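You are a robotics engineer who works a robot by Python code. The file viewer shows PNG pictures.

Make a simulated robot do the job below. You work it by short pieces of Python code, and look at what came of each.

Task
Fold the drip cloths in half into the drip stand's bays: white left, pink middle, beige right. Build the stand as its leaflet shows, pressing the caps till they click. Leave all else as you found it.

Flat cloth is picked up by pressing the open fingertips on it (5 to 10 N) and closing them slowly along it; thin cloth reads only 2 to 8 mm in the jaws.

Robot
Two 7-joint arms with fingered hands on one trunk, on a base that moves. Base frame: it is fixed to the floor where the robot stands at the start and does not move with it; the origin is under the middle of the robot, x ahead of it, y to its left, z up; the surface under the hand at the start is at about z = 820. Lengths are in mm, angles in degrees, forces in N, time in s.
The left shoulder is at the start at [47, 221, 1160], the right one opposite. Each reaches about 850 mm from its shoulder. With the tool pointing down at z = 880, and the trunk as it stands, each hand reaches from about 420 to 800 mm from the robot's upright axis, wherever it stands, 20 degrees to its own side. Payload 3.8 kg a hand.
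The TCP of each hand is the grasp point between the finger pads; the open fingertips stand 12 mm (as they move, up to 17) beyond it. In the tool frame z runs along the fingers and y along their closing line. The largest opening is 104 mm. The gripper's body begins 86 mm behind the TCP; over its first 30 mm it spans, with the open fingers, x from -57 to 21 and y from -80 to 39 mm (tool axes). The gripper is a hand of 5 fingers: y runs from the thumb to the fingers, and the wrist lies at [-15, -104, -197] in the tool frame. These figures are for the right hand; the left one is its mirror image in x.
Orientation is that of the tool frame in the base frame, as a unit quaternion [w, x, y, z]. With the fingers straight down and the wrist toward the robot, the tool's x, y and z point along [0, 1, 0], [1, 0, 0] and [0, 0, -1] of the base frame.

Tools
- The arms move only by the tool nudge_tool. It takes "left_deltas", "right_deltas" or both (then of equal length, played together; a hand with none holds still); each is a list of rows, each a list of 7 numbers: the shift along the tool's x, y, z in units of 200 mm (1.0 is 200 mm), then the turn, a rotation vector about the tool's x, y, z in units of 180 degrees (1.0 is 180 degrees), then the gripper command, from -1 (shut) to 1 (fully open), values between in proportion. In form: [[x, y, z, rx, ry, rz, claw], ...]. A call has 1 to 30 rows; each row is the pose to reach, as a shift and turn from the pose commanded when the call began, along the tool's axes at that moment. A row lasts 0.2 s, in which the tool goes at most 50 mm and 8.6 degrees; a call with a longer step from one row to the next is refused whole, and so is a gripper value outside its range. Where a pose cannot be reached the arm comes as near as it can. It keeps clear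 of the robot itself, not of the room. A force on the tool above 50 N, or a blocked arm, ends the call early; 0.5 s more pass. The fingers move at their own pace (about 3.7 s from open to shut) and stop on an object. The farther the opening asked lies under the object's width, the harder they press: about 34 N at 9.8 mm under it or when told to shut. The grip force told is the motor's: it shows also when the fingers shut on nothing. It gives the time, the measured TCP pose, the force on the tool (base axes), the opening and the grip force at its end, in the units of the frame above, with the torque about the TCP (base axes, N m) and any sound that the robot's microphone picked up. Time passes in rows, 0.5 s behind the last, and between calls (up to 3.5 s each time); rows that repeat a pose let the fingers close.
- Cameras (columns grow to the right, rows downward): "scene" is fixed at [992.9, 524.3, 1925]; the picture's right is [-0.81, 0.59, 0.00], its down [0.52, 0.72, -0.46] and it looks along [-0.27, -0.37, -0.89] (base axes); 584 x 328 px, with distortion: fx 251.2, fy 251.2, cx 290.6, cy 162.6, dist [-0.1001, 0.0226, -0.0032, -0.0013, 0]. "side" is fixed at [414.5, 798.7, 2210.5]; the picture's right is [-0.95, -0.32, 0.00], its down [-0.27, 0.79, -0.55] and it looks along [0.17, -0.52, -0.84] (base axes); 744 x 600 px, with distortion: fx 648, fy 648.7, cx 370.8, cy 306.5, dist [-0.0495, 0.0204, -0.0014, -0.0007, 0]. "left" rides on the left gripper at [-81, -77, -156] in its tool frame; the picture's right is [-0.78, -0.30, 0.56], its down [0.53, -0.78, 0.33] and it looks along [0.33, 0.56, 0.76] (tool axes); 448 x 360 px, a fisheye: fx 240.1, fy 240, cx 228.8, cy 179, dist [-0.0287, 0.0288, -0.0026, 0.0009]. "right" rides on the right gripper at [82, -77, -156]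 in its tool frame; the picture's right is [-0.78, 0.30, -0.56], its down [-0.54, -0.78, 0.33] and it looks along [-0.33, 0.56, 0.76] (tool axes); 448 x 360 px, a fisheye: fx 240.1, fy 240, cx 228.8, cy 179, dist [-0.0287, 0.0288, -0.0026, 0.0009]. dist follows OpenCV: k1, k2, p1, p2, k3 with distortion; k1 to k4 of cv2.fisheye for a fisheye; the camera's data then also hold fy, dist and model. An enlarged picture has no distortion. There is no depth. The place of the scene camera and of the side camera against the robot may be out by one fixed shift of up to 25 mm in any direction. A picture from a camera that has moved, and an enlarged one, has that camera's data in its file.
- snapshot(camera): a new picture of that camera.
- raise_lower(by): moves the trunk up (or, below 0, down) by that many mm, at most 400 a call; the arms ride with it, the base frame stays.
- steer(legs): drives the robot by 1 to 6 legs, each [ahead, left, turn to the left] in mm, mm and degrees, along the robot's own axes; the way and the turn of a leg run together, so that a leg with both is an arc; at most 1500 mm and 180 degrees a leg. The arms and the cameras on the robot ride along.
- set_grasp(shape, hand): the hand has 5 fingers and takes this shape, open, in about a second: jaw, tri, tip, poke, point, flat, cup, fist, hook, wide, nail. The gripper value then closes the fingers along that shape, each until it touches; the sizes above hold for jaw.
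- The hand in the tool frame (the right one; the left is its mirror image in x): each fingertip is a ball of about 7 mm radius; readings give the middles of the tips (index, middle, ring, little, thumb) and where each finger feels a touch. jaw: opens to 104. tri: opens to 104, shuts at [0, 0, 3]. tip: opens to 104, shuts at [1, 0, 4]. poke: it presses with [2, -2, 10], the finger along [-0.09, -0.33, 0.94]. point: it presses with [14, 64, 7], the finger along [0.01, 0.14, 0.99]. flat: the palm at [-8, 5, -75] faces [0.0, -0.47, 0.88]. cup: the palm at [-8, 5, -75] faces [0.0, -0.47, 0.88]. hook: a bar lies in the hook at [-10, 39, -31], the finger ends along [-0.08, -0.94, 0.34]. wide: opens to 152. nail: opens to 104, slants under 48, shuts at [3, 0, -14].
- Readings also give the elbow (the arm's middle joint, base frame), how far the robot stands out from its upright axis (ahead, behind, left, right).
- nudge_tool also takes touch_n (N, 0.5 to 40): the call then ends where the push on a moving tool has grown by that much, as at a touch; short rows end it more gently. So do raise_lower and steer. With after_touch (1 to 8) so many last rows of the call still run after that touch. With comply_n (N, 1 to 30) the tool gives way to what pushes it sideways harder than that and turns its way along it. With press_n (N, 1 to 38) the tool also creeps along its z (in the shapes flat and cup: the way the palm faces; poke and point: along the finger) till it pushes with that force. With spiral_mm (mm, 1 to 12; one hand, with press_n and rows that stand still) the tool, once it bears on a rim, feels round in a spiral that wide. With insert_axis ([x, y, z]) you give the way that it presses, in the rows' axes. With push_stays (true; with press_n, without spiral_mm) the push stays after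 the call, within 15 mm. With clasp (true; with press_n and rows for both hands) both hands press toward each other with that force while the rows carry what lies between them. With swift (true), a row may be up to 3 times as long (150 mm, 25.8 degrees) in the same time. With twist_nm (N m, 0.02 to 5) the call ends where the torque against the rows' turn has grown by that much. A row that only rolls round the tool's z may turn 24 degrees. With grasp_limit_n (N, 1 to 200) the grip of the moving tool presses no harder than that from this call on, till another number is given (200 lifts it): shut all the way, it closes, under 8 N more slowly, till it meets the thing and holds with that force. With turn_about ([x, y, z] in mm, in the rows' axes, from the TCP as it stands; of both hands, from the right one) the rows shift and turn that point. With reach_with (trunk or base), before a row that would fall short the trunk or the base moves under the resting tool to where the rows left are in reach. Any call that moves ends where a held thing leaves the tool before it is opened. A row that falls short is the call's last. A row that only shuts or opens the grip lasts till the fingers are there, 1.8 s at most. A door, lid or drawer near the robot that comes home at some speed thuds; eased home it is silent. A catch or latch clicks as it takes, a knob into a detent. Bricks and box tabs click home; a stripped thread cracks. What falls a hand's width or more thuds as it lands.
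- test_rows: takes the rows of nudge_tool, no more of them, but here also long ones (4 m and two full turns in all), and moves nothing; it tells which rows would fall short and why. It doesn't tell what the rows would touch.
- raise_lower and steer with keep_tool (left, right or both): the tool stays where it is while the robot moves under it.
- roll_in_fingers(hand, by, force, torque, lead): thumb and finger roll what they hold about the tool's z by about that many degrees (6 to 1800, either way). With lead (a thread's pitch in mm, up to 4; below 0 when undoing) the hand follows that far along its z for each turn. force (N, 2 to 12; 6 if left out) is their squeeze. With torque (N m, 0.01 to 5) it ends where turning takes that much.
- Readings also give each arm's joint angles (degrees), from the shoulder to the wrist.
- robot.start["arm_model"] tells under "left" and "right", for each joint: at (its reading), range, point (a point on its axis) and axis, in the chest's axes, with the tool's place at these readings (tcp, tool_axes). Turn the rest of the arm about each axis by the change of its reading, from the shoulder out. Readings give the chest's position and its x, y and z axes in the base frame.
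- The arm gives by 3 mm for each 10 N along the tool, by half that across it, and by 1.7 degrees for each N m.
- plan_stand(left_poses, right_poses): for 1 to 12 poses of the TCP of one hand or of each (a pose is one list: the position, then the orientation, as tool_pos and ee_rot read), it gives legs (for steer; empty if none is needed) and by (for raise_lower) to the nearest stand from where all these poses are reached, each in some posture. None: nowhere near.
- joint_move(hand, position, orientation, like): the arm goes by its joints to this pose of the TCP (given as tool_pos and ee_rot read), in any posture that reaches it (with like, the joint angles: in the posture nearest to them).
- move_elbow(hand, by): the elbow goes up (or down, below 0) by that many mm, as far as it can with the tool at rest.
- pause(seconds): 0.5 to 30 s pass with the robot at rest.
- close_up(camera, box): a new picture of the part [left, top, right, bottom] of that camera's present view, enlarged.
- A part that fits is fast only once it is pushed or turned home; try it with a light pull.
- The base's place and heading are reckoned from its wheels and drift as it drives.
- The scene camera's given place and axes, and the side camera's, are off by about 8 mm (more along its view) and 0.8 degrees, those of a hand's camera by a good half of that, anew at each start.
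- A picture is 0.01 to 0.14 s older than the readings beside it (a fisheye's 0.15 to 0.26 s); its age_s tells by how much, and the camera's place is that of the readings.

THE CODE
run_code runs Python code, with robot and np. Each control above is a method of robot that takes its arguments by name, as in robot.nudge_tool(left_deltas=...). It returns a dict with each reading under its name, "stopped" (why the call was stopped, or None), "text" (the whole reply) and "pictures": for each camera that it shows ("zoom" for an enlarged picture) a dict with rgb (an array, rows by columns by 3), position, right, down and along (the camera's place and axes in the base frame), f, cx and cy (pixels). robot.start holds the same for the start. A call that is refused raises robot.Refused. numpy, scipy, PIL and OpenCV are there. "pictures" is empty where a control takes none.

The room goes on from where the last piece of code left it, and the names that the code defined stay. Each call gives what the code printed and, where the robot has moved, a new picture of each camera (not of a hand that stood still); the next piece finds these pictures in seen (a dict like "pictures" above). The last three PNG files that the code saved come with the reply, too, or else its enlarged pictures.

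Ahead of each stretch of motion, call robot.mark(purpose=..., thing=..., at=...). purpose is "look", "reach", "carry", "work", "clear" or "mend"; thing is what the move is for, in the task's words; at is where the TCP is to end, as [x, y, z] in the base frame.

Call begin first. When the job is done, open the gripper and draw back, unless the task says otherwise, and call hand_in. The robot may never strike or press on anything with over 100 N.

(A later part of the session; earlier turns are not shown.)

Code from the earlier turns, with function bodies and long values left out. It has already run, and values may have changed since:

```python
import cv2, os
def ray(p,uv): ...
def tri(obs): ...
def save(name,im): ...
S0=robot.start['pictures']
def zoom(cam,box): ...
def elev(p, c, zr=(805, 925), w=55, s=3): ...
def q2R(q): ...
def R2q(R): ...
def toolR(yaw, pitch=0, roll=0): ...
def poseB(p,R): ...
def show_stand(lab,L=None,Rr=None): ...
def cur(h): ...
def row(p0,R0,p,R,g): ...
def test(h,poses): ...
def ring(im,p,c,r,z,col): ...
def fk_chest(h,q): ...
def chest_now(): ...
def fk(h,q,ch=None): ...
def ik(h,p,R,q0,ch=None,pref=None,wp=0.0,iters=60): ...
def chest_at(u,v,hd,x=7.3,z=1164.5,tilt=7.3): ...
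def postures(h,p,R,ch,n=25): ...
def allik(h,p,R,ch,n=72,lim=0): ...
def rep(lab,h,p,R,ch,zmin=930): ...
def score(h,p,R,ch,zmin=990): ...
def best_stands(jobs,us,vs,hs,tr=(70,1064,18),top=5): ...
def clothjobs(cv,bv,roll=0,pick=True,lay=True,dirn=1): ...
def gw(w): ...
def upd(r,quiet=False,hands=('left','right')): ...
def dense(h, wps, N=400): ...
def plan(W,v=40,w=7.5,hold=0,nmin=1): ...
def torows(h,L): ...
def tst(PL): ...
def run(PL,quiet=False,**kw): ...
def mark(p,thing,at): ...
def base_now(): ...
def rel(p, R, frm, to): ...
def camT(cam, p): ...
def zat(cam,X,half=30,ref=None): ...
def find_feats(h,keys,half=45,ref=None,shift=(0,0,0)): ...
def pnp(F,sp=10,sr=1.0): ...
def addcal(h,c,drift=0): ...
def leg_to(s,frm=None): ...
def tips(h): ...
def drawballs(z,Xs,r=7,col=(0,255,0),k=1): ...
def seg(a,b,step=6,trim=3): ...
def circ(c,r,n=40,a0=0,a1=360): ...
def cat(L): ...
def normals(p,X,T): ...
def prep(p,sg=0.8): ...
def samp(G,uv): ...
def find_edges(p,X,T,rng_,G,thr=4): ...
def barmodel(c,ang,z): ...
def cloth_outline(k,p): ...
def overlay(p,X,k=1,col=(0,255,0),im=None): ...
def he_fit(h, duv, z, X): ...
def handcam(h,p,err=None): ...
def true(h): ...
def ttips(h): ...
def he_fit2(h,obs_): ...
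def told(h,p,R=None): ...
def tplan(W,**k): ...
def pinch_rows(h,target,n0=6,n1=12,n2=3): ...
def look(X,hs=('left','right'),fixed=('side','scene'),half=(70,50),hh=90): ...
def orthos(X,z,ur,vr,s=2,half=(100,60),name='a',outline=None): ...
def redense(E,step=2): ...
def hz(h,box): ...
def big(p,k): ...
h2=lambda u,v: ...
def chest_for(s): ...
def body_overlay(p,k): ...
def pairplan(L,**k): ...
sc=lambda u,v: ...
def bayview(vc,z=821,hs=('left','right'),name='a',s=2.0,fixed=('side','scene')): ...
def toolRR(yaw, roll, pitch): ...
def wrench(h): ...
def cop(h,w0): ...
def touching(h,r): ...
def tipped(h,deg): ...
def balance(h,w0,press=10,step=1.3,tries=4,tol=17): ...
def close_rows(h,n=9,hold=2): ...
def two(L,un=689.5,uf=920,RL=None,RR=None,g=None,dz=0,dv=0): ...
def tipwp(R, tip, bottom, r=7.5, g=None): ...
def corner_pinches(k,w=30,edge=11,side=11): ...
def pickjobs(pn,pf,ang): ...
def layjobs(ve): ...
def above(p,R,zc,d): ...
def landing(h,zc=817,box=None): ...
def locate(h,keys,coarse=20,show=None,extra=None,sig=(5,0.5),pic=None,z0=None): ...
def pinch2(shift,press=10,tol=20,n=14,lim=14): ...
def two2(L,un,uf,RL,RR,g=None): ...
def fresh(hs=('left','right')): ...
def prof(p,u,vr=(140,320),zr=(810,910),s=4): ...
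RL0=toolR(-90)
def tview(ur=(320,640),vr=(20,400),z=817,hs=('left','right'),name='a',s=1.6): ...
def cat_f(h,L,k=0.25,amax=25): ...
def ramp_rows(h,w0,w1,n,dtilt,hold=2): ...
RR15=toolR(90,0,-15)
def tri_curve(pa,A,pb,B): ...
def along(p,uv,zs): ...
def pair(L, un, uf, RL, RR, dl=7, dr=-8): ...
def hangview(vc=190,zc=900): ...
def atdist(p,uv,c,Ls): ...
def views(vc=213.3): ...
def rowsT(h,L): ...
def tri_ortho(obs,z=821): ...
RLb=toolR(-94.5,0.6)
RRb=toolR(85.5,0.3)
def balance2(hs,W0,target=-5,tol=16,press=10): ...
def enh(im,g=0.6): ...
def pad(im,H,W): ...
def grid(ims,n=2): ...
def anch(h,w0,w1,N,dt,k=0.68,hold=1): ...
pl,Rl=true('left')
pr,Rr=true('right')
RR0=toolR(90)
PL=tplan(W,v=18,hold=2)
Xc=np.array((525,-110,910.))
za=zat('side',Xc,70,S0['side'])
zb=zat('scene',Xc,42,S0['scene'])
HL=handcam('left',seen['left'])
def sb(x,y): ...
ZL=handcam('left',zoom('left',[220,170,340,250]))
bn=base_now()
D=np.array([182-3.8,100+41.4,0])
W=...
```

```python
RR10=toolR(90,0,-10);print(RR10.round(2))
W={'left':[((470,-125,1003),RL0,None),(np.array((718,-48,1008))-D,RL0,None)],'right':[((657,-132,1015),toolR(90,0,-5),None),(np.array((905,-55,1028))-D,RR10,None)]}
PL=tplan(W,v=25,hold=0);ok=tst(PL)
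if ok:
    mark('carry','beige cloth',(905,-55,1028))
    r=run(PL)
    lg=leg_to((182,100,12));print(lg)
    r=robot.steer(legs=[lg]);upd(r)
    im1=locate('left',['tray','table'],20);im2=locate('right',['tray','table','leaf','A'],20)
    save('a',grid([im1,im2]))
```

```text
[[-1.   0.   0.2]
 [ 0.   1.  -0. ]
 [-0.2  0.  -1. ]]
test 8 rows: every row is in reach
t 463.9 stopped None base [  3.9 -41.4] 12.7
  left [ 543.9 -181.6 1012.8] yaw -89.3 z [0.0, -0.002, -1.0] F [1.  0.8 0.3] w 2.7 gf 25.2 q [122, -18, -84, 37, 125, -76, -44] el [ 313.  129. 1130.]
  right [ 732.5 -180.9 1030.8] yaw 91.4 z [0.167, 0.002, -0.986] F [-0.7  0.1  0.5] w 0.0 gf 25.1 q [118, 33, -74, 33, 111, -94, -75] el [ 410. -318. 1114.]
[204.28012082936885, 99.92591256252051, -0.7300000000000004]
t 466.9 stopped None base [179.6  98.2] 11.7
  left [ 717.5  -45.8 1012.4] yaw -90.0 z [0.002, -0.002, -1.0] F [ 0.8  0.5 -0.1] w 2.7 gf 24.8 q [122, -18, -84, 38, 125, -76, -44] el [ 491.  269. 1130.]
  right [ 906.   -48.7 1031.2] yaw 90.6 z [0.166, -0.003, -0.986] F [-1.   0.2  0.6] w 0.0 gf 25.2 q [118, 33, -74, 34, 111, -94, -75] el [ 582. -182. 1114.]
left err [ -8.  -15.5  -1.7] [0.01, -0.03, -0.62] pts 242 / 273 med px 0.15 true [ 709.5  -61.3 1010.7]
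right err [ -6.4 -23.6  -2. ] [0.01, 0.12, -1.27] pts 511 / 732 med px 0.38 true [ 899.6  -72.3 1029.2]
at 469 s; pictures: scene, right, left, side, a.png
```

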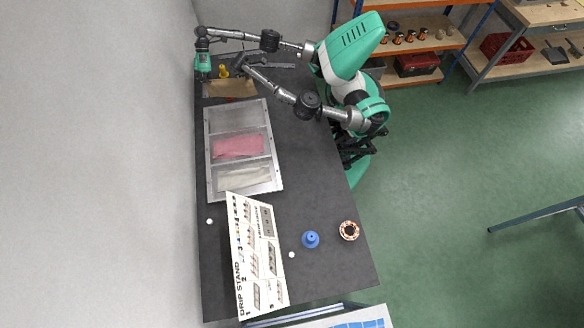

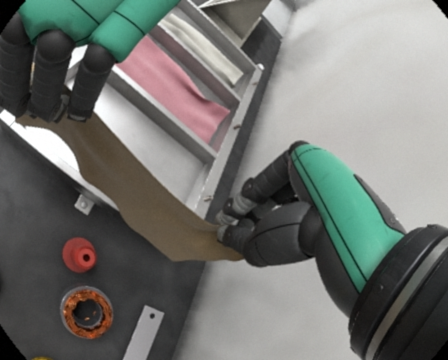

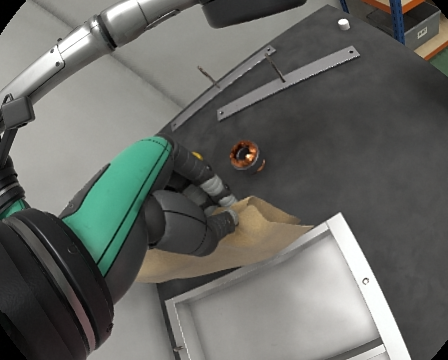

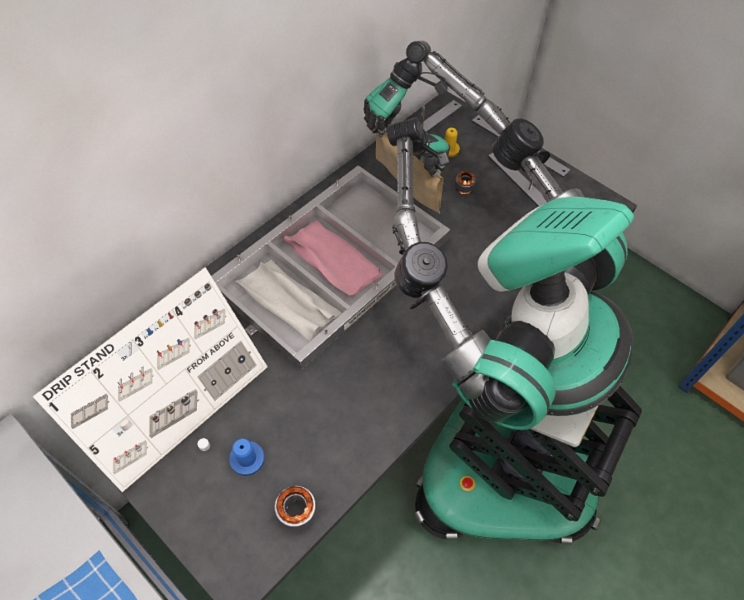

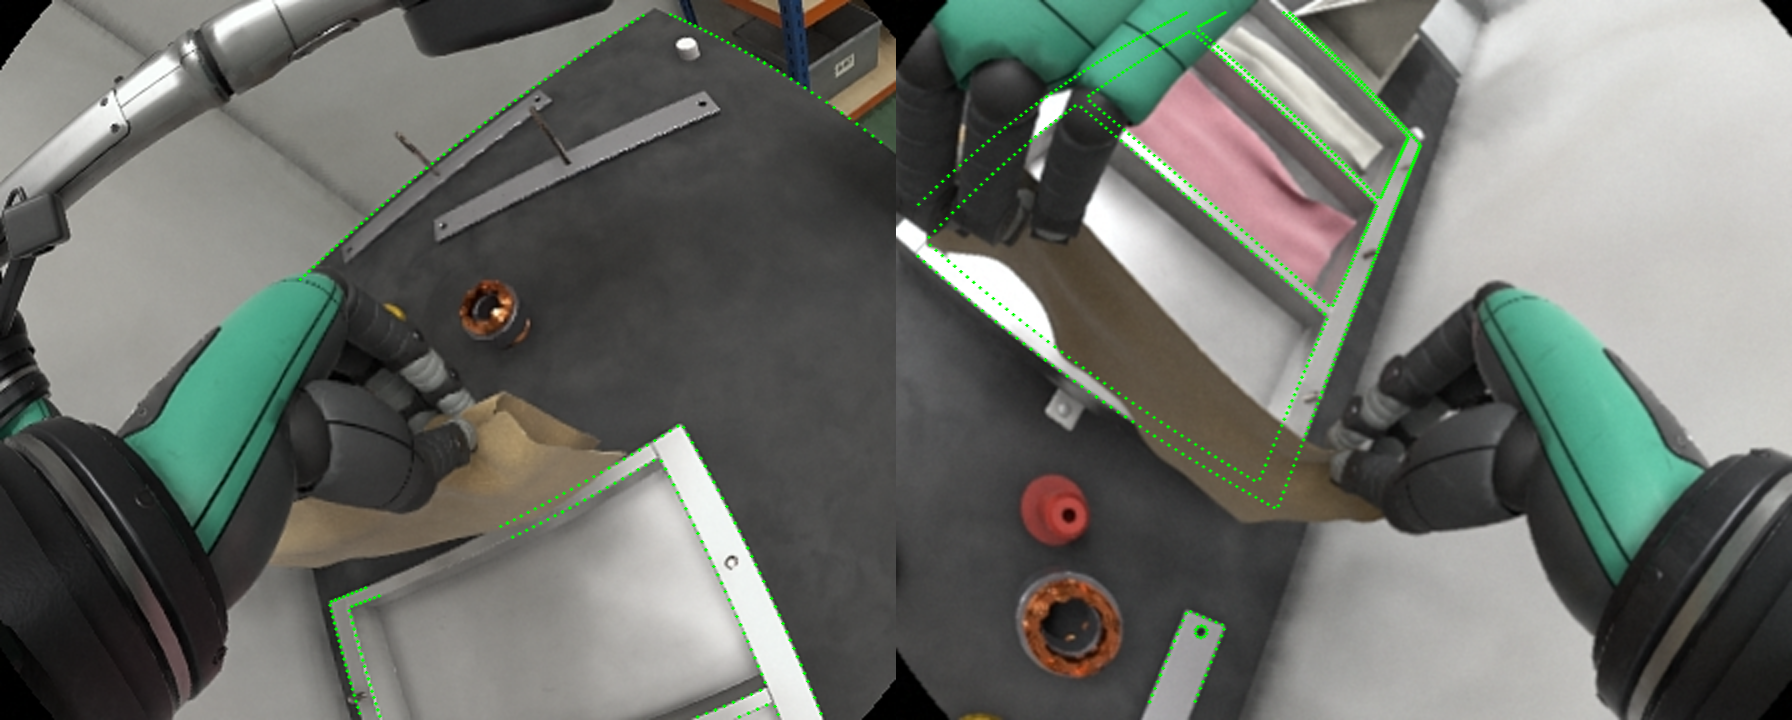

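```python
Xc=np.array((800,-68,960.))
za=zat('side',Xc,62,S0['side']);zb=zat('scene',Xc,40,S0['scene'])
save('a',za['rgb']);save('b',cv2.resize(zb['rgb'],None,fx=2,fy=2))
ZL=handcam('left',zoom('left',[220,170,340,250]));save('c',big(ZL,2))
```

```text
at 475 s; pictures: a.png, b.png, c.png
```

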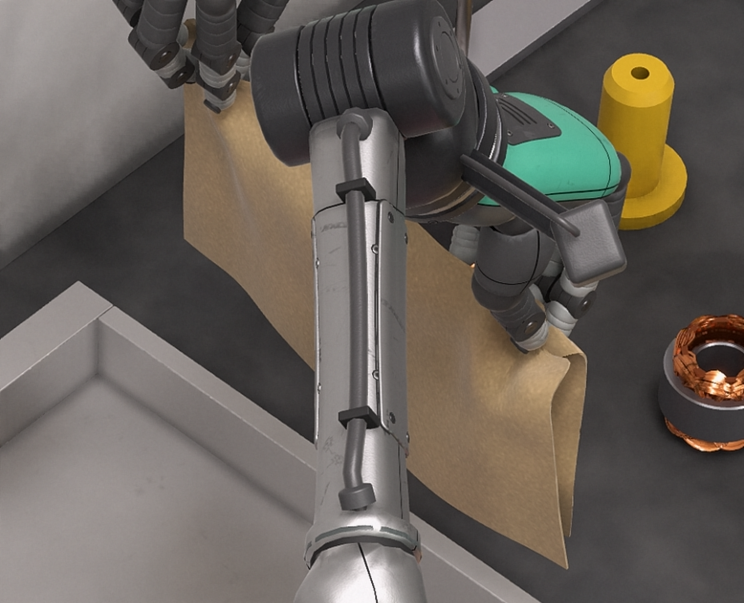

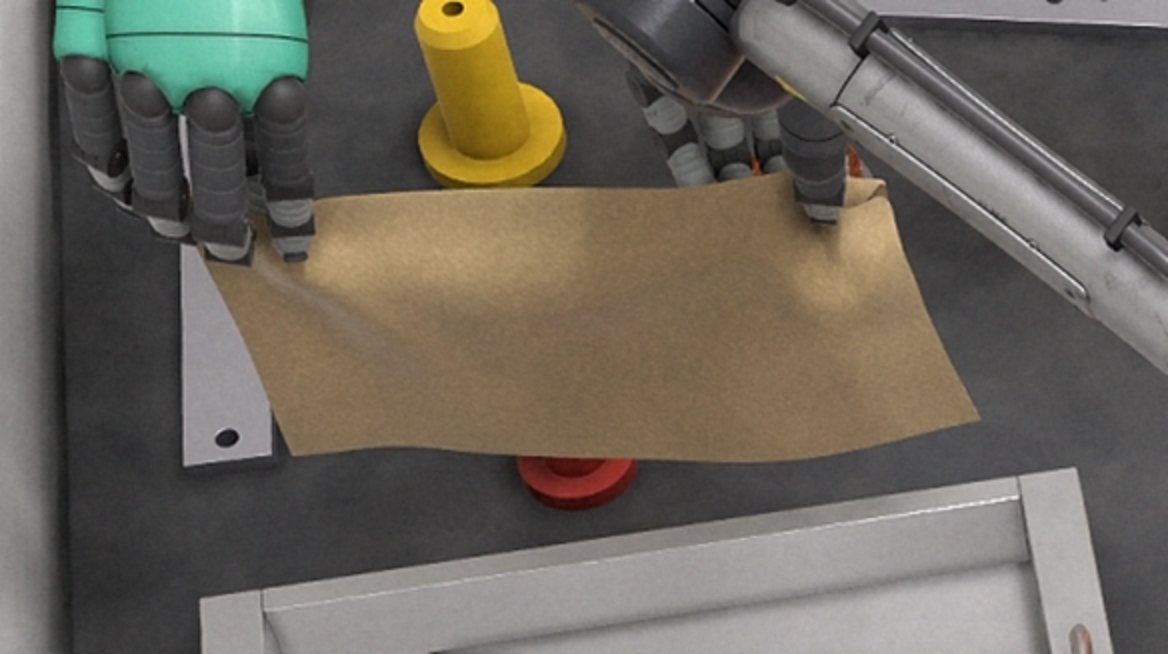

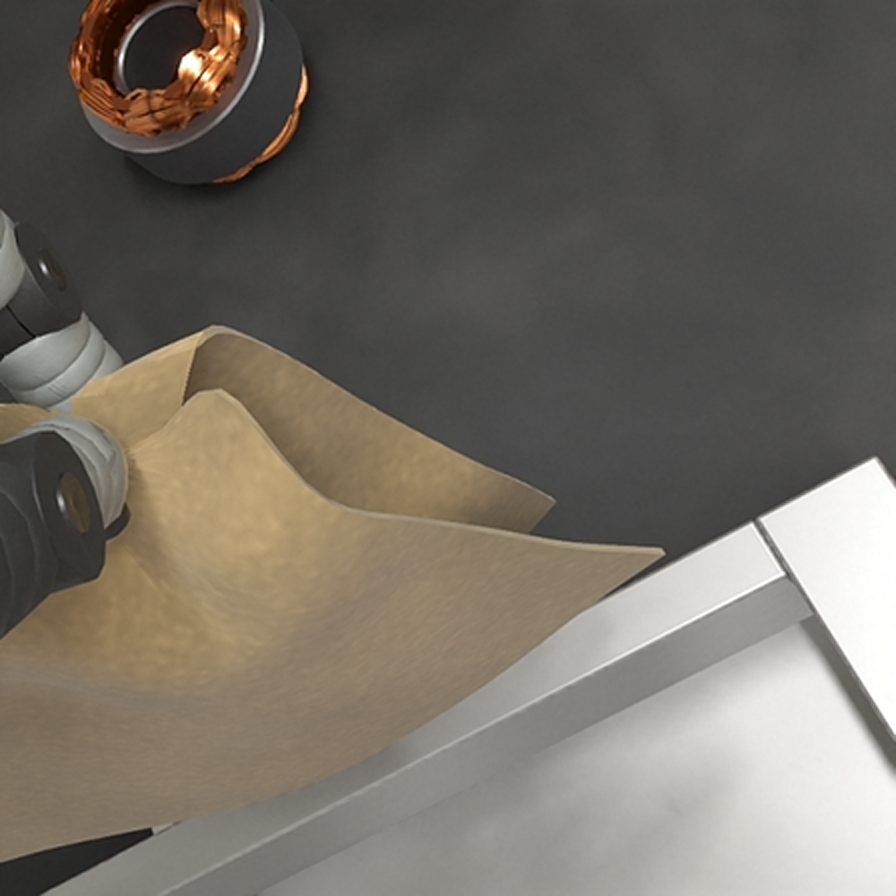

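```python
print('near L',tri([(za,(567,568)),(zb,(980/2,419/2))]),tri([(za,(567,568)),(zb,(980/2,419/2)),(ZL,(664/2,552/2))]))
print('near R',tri([(za,(571,536)),(ZL,(555/2,501/2))]), tri([(za,(567,568)),(ZL,(664/2,552/2))]))
print('far L',tri([(za,(184,238)),(zb,(294/2,456/2))]))
print('near top',tri([(za,(583,352)),(zb,(884/2,181/2))]))
print('far top',tri([(za,(185,85)),(zb,(196/2,245/2))]))
print(np.round(ttips('left'),1),np.round(ttips('right'),1))
```

```text
near L (array([666.4, -53.5, 901. ]), [np.float64(0.2663603414342163), np.float64(0.2663603414342059)]) (array([666.1, -52.1, 902.4]), [np.float64(0.710688274221271), np.float64(0.26324324792649295), np.float64(0.47718121430692195)])
near R (array([677.1, -67.9, 902.3]), [np.float64(0.7206594135367593), np.float64(0.7206594135369428)]) (array([665.7, -51.7, 903.5]), [np.float64(0.539568138843538), np.float64(0.5395681388434137)])
far L (array([924.4, -81.7, 905.1]), [np.float64(0.16134584522117792), np.float64(0.1613458452213333)])
near top (array([ 686.5,  -72.1, 1007.2]), [np.float64(0.3517031638756119), np.float64(0.3517031638758063)])
far top (array([ 927.6,  -85.5, 1002. ]), [np.float64(5.81211606570473), np.float64(5.8121160657047355)])
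[[ 705.7  -75.4 1005.6]
 [ 721.3  -70.2 1007. ]
 [ 737.8  -66.8 1010. ]
 [ 752.6  -68.7 1022.6]
 [ 708.1  -61.9 1011. ]] [[ 894.1  -68.4 1024.5]
 [ 912.2  -70.6 1026.8]
 [ 927.4  -73.5 1034.3]
 [ 940.1  -71.8 1048.1]
 [ 900.4  -79.2 1025.5]]
at 475 s; pictures: none, as the robot has not moved
```

```python
NP=[(-78,975),(-79,948),(-52,940),(-15,928),(15,905),(35,880),(49,856),(58,838)]
FP=[(-77,992),(-77,964),(-50,955),(-8,940),(26,914),(49,886),(64,863),(72,848)]
pit=[0,0,0,2,5,8,10,10]
W={'left':[((715,v+7,z),RL0,None) for v,z in NP],'right':[((904,v+1.5,z),toolR(90,pp,-10),None) for (v,z),pp in zip(FP,pit)]}
PL=tplan(W,v=13,hold=2);ok=tst(PL)
if ok:
    mark('work','beige cloth',(904,73,848))
    r=run(PL)
    locate('left',['tray'],3);locate('right',['tray'],3)
    views(33)
```

```text
test 24 rows: every row is in reach
t 484.0 stopped None base [179.6  98.1] 11.7
  left [723.   80.2 840.2] yaw -89.7 z [0.002, -0.002, -1.0] F [ 1.  -0.2  2.5] w 2.7 gf 25.2 q [106, 10, -93, 71, 118, -61, -48] el [ 499.  413. 1050.]
  right [910.3  97.6 849.8] yaw 91.1 z [0.171, 0.173, -0.97] F [-1.  -0.2  1. ] w 0.0 gf 25.3 q [94, 30, -70, 49, 113, -67, -73] el [ 590. -168. 1008.]
left err [ -4.8 -14.    1. ] [0.94, 0.28, -0.66] pts 192 / 192 med px 0.21 true [718.2  66.2 841.2]
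right err [ -2.4 -24.2  -1.4] [-0.12, -0.18, -1.5] pts 275 / 312 med px 0.35 true [907.9  73.4 848.4]
at 484 s; pictures: scene, right, left, side, a.png, b.png, c.png
```

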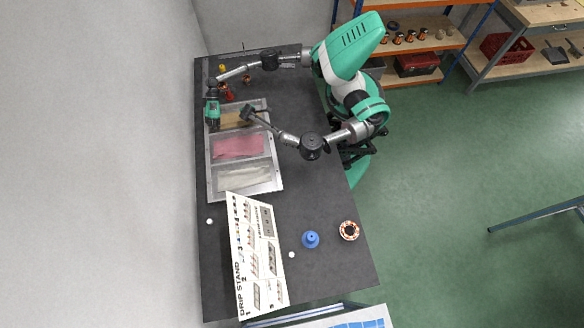

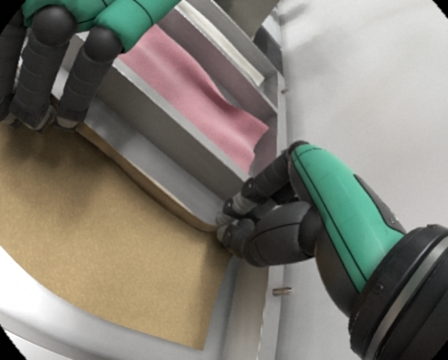

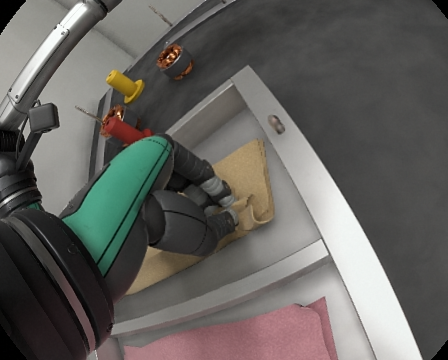

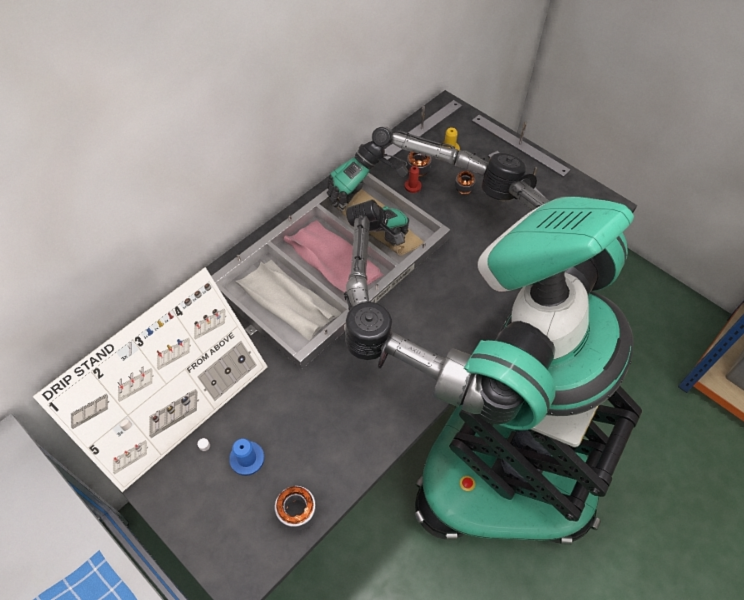

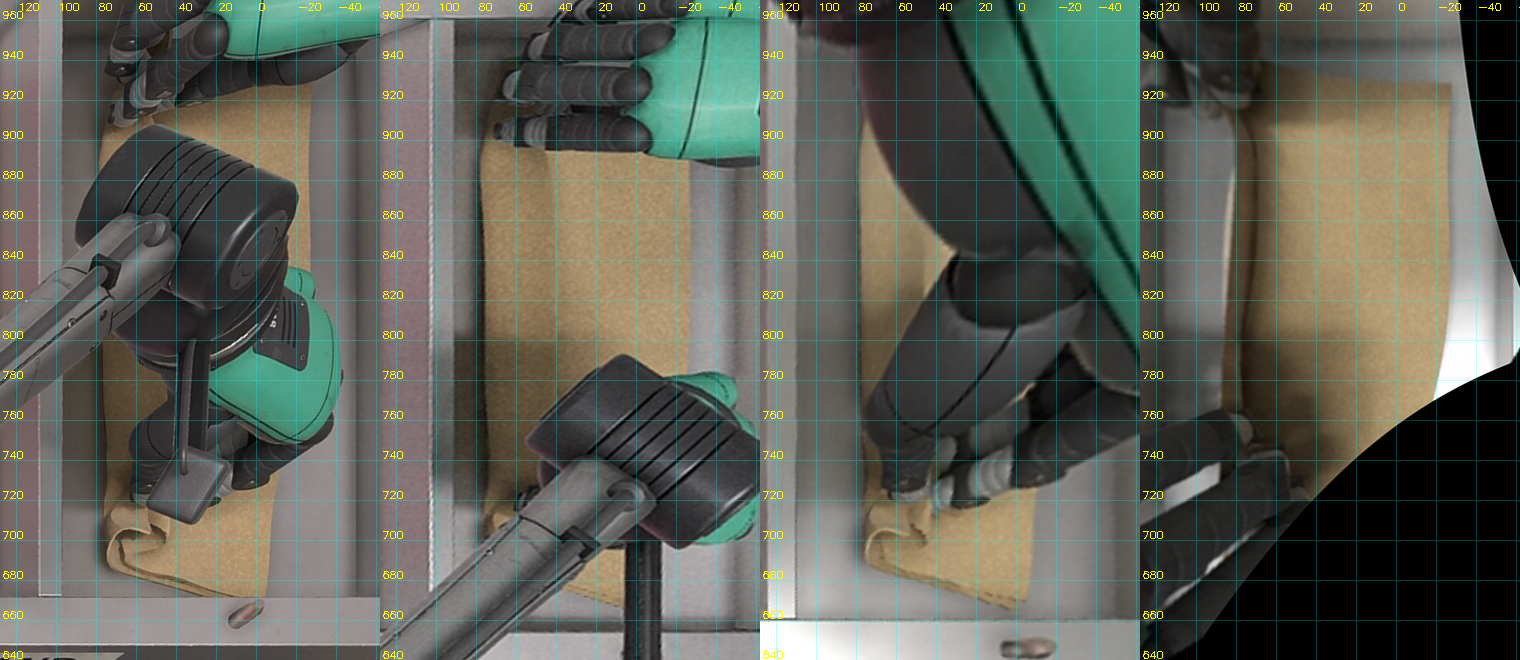

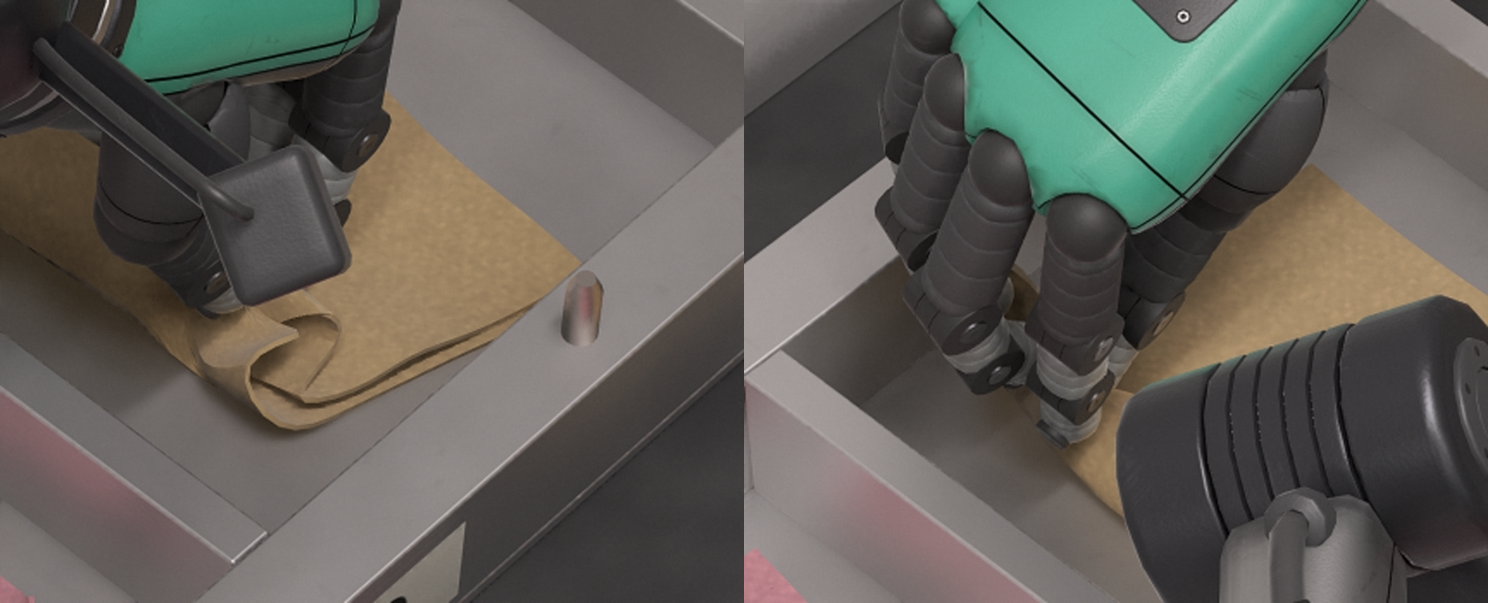

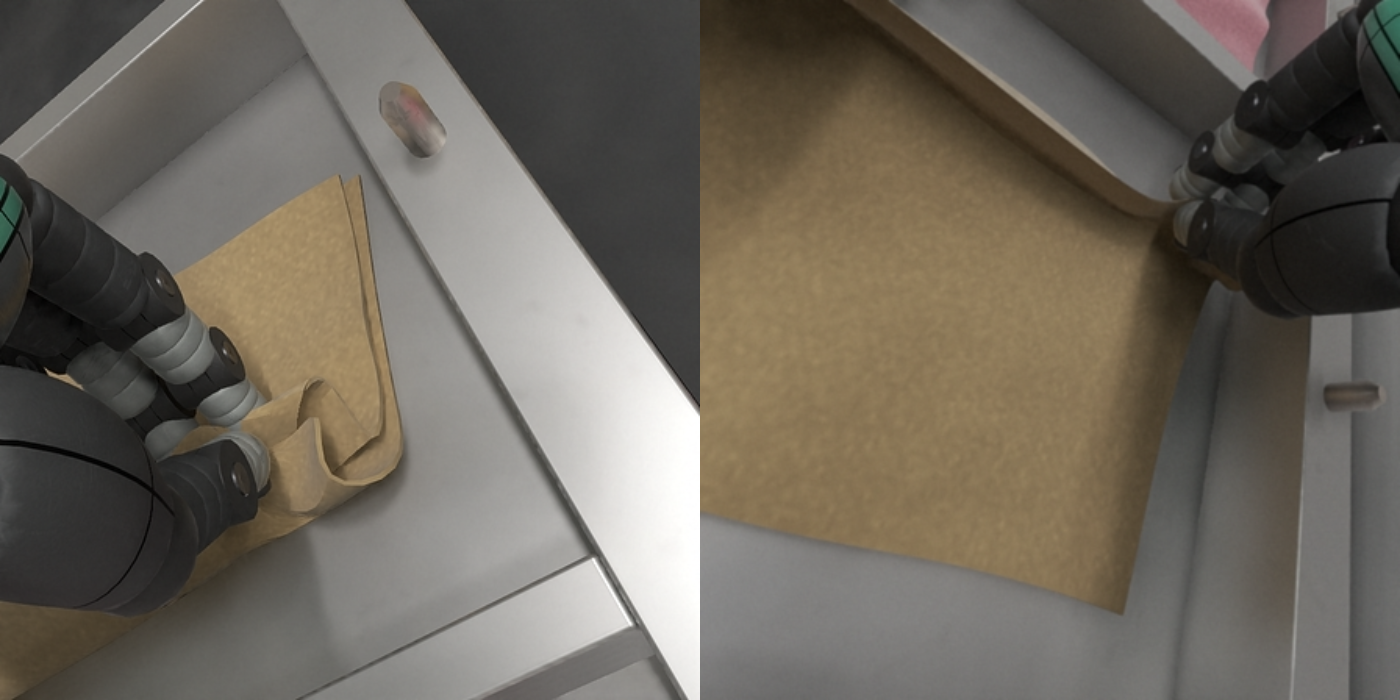

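```python
W={'left':[((718,68,848),toolR(-90,10),None),((718,72,850),toolR(-90,26),None)],'right':[((907,76,852),toolR(90,8,-10),None),((907,81,854),toolR(90,5,-10),None)]}
PL=tplan(W,v=6,w=5,hold=1);ok=tst(PL)
if ok:
    r=run(PL)
    views(33)
```

```text
test 8 rows: every row is in reach
t 485.9 stopped None base [179.6  98.1] 11.7
  left [723.5  86.9 849. ] yaw -89.1 z [0.006, -0.452, -0.892] F [0.6 0.5 0.5] w 2.7 gf 25.2 q [89, 21, -78, 75, 129, -54, -66] el [469. 463. 975.]
  right [909.6 105.2 855.7] yaw 91.6 z [0.173, 0.099, -0.98] F [ 0.1 -0.5  0.3] w 0.0 gf 24.7 q [98, 28, -74, 48, 112, -68, -71] el [ 594. -155. 1022.]
at 486 s; pictures: scene, right, left, side, a.png, b.png, c.png
```

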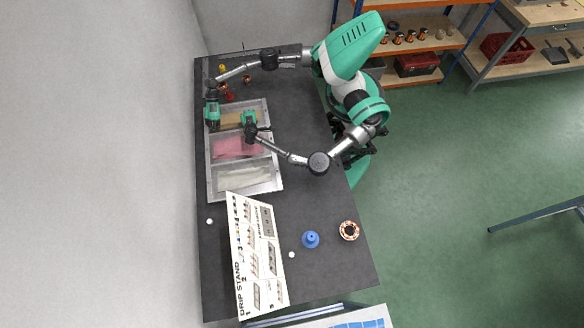

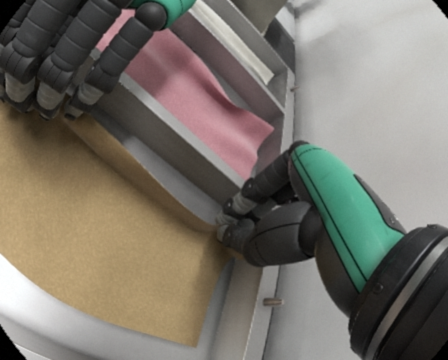

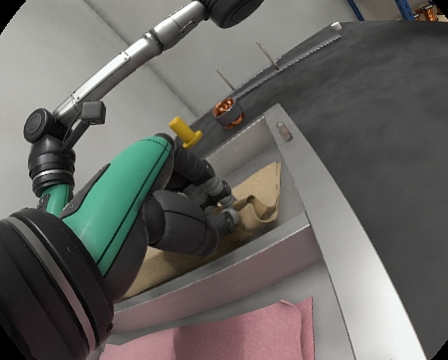

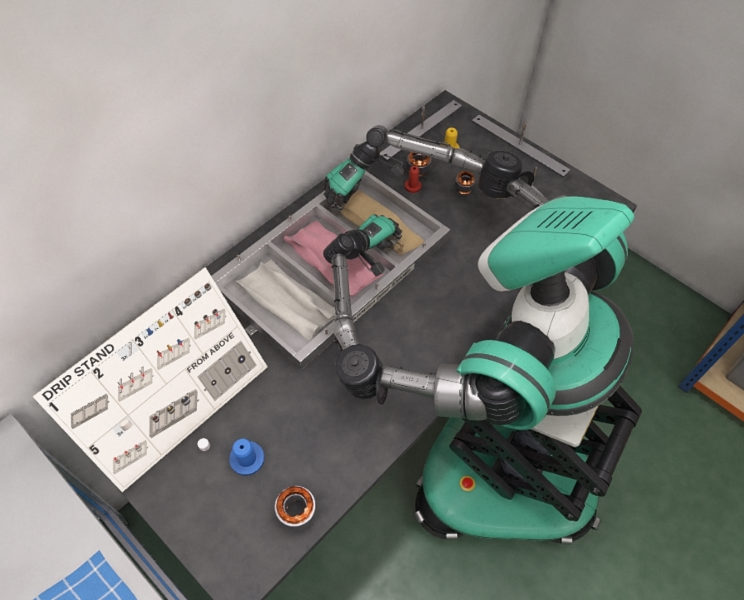

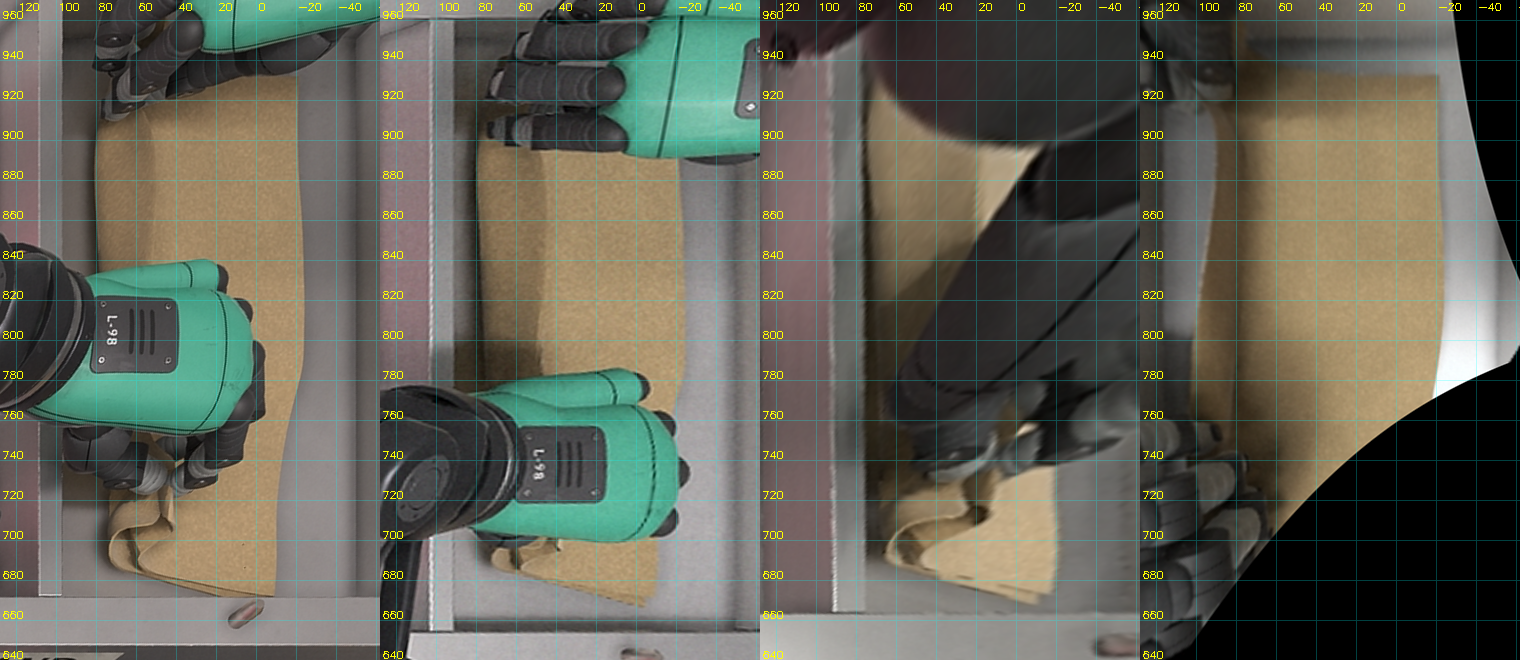

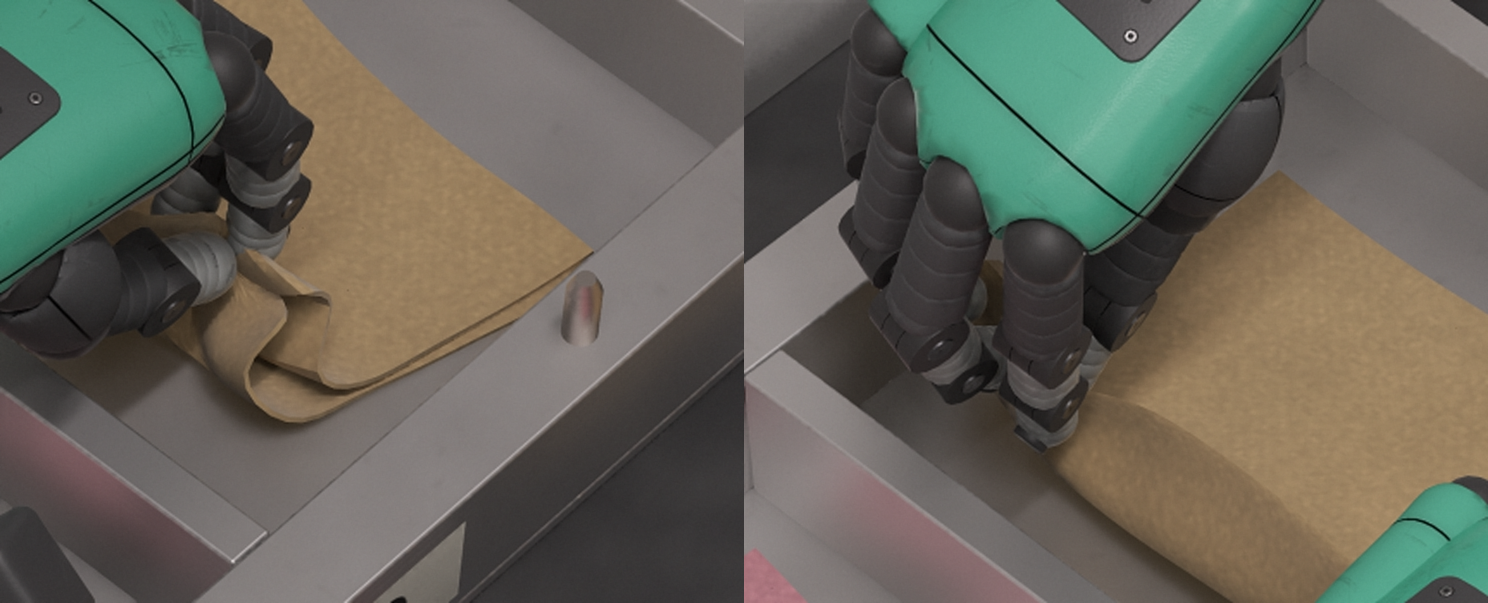

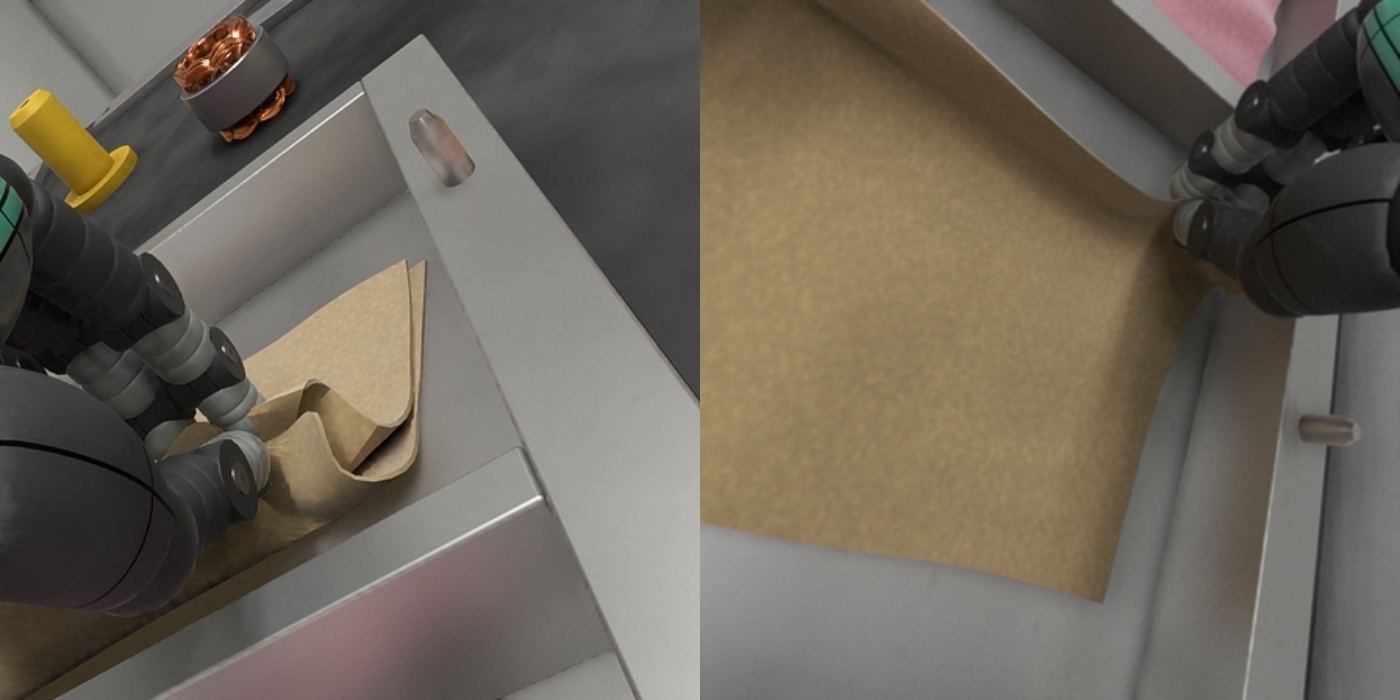

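```python
W={'left':[((719,39,852),toolR(-90,26),None),((719,52,847),toolR(-90,24),None),((719,68,839),toolR(-90,20),None)],
   'right':[((907,50,856),toolR(90,3,-10),None),((907,62,853),toolR(90,5,-10),None),((907,75,850),toolR(90,7,-10),None)]}
PL=tplan(W,v=6,w=5,hold=1);ok=tst(PL)
if ok:
    r=run(PL)
    views(33)
```

```text
test 13 rows: every row is in reach
t 488.8 stopped None base [179.6  98.1] 11.7
  left [723.7  82.2 837.7] yaw -89.2 z [0.008, -0.359, -0.933] F [0.5 0.1 1.9] w 2.7 gf 24.8 q [92, 19, -82, 75, 126, -54, -63] el [477. 454. 988.]
  right [910.   98.8 851. ] yaw 91.7 z [0.165, 0.118, -0.979] F [-0.5 -0.3  0.8] w 0.0 gf 25.3 q [96, 29, -72, 47, 112, -68, -72] el [ 593. -159. 1016.]
at 489 s; pictures: scene, right, left, side, a.png, b.png, c.png
```

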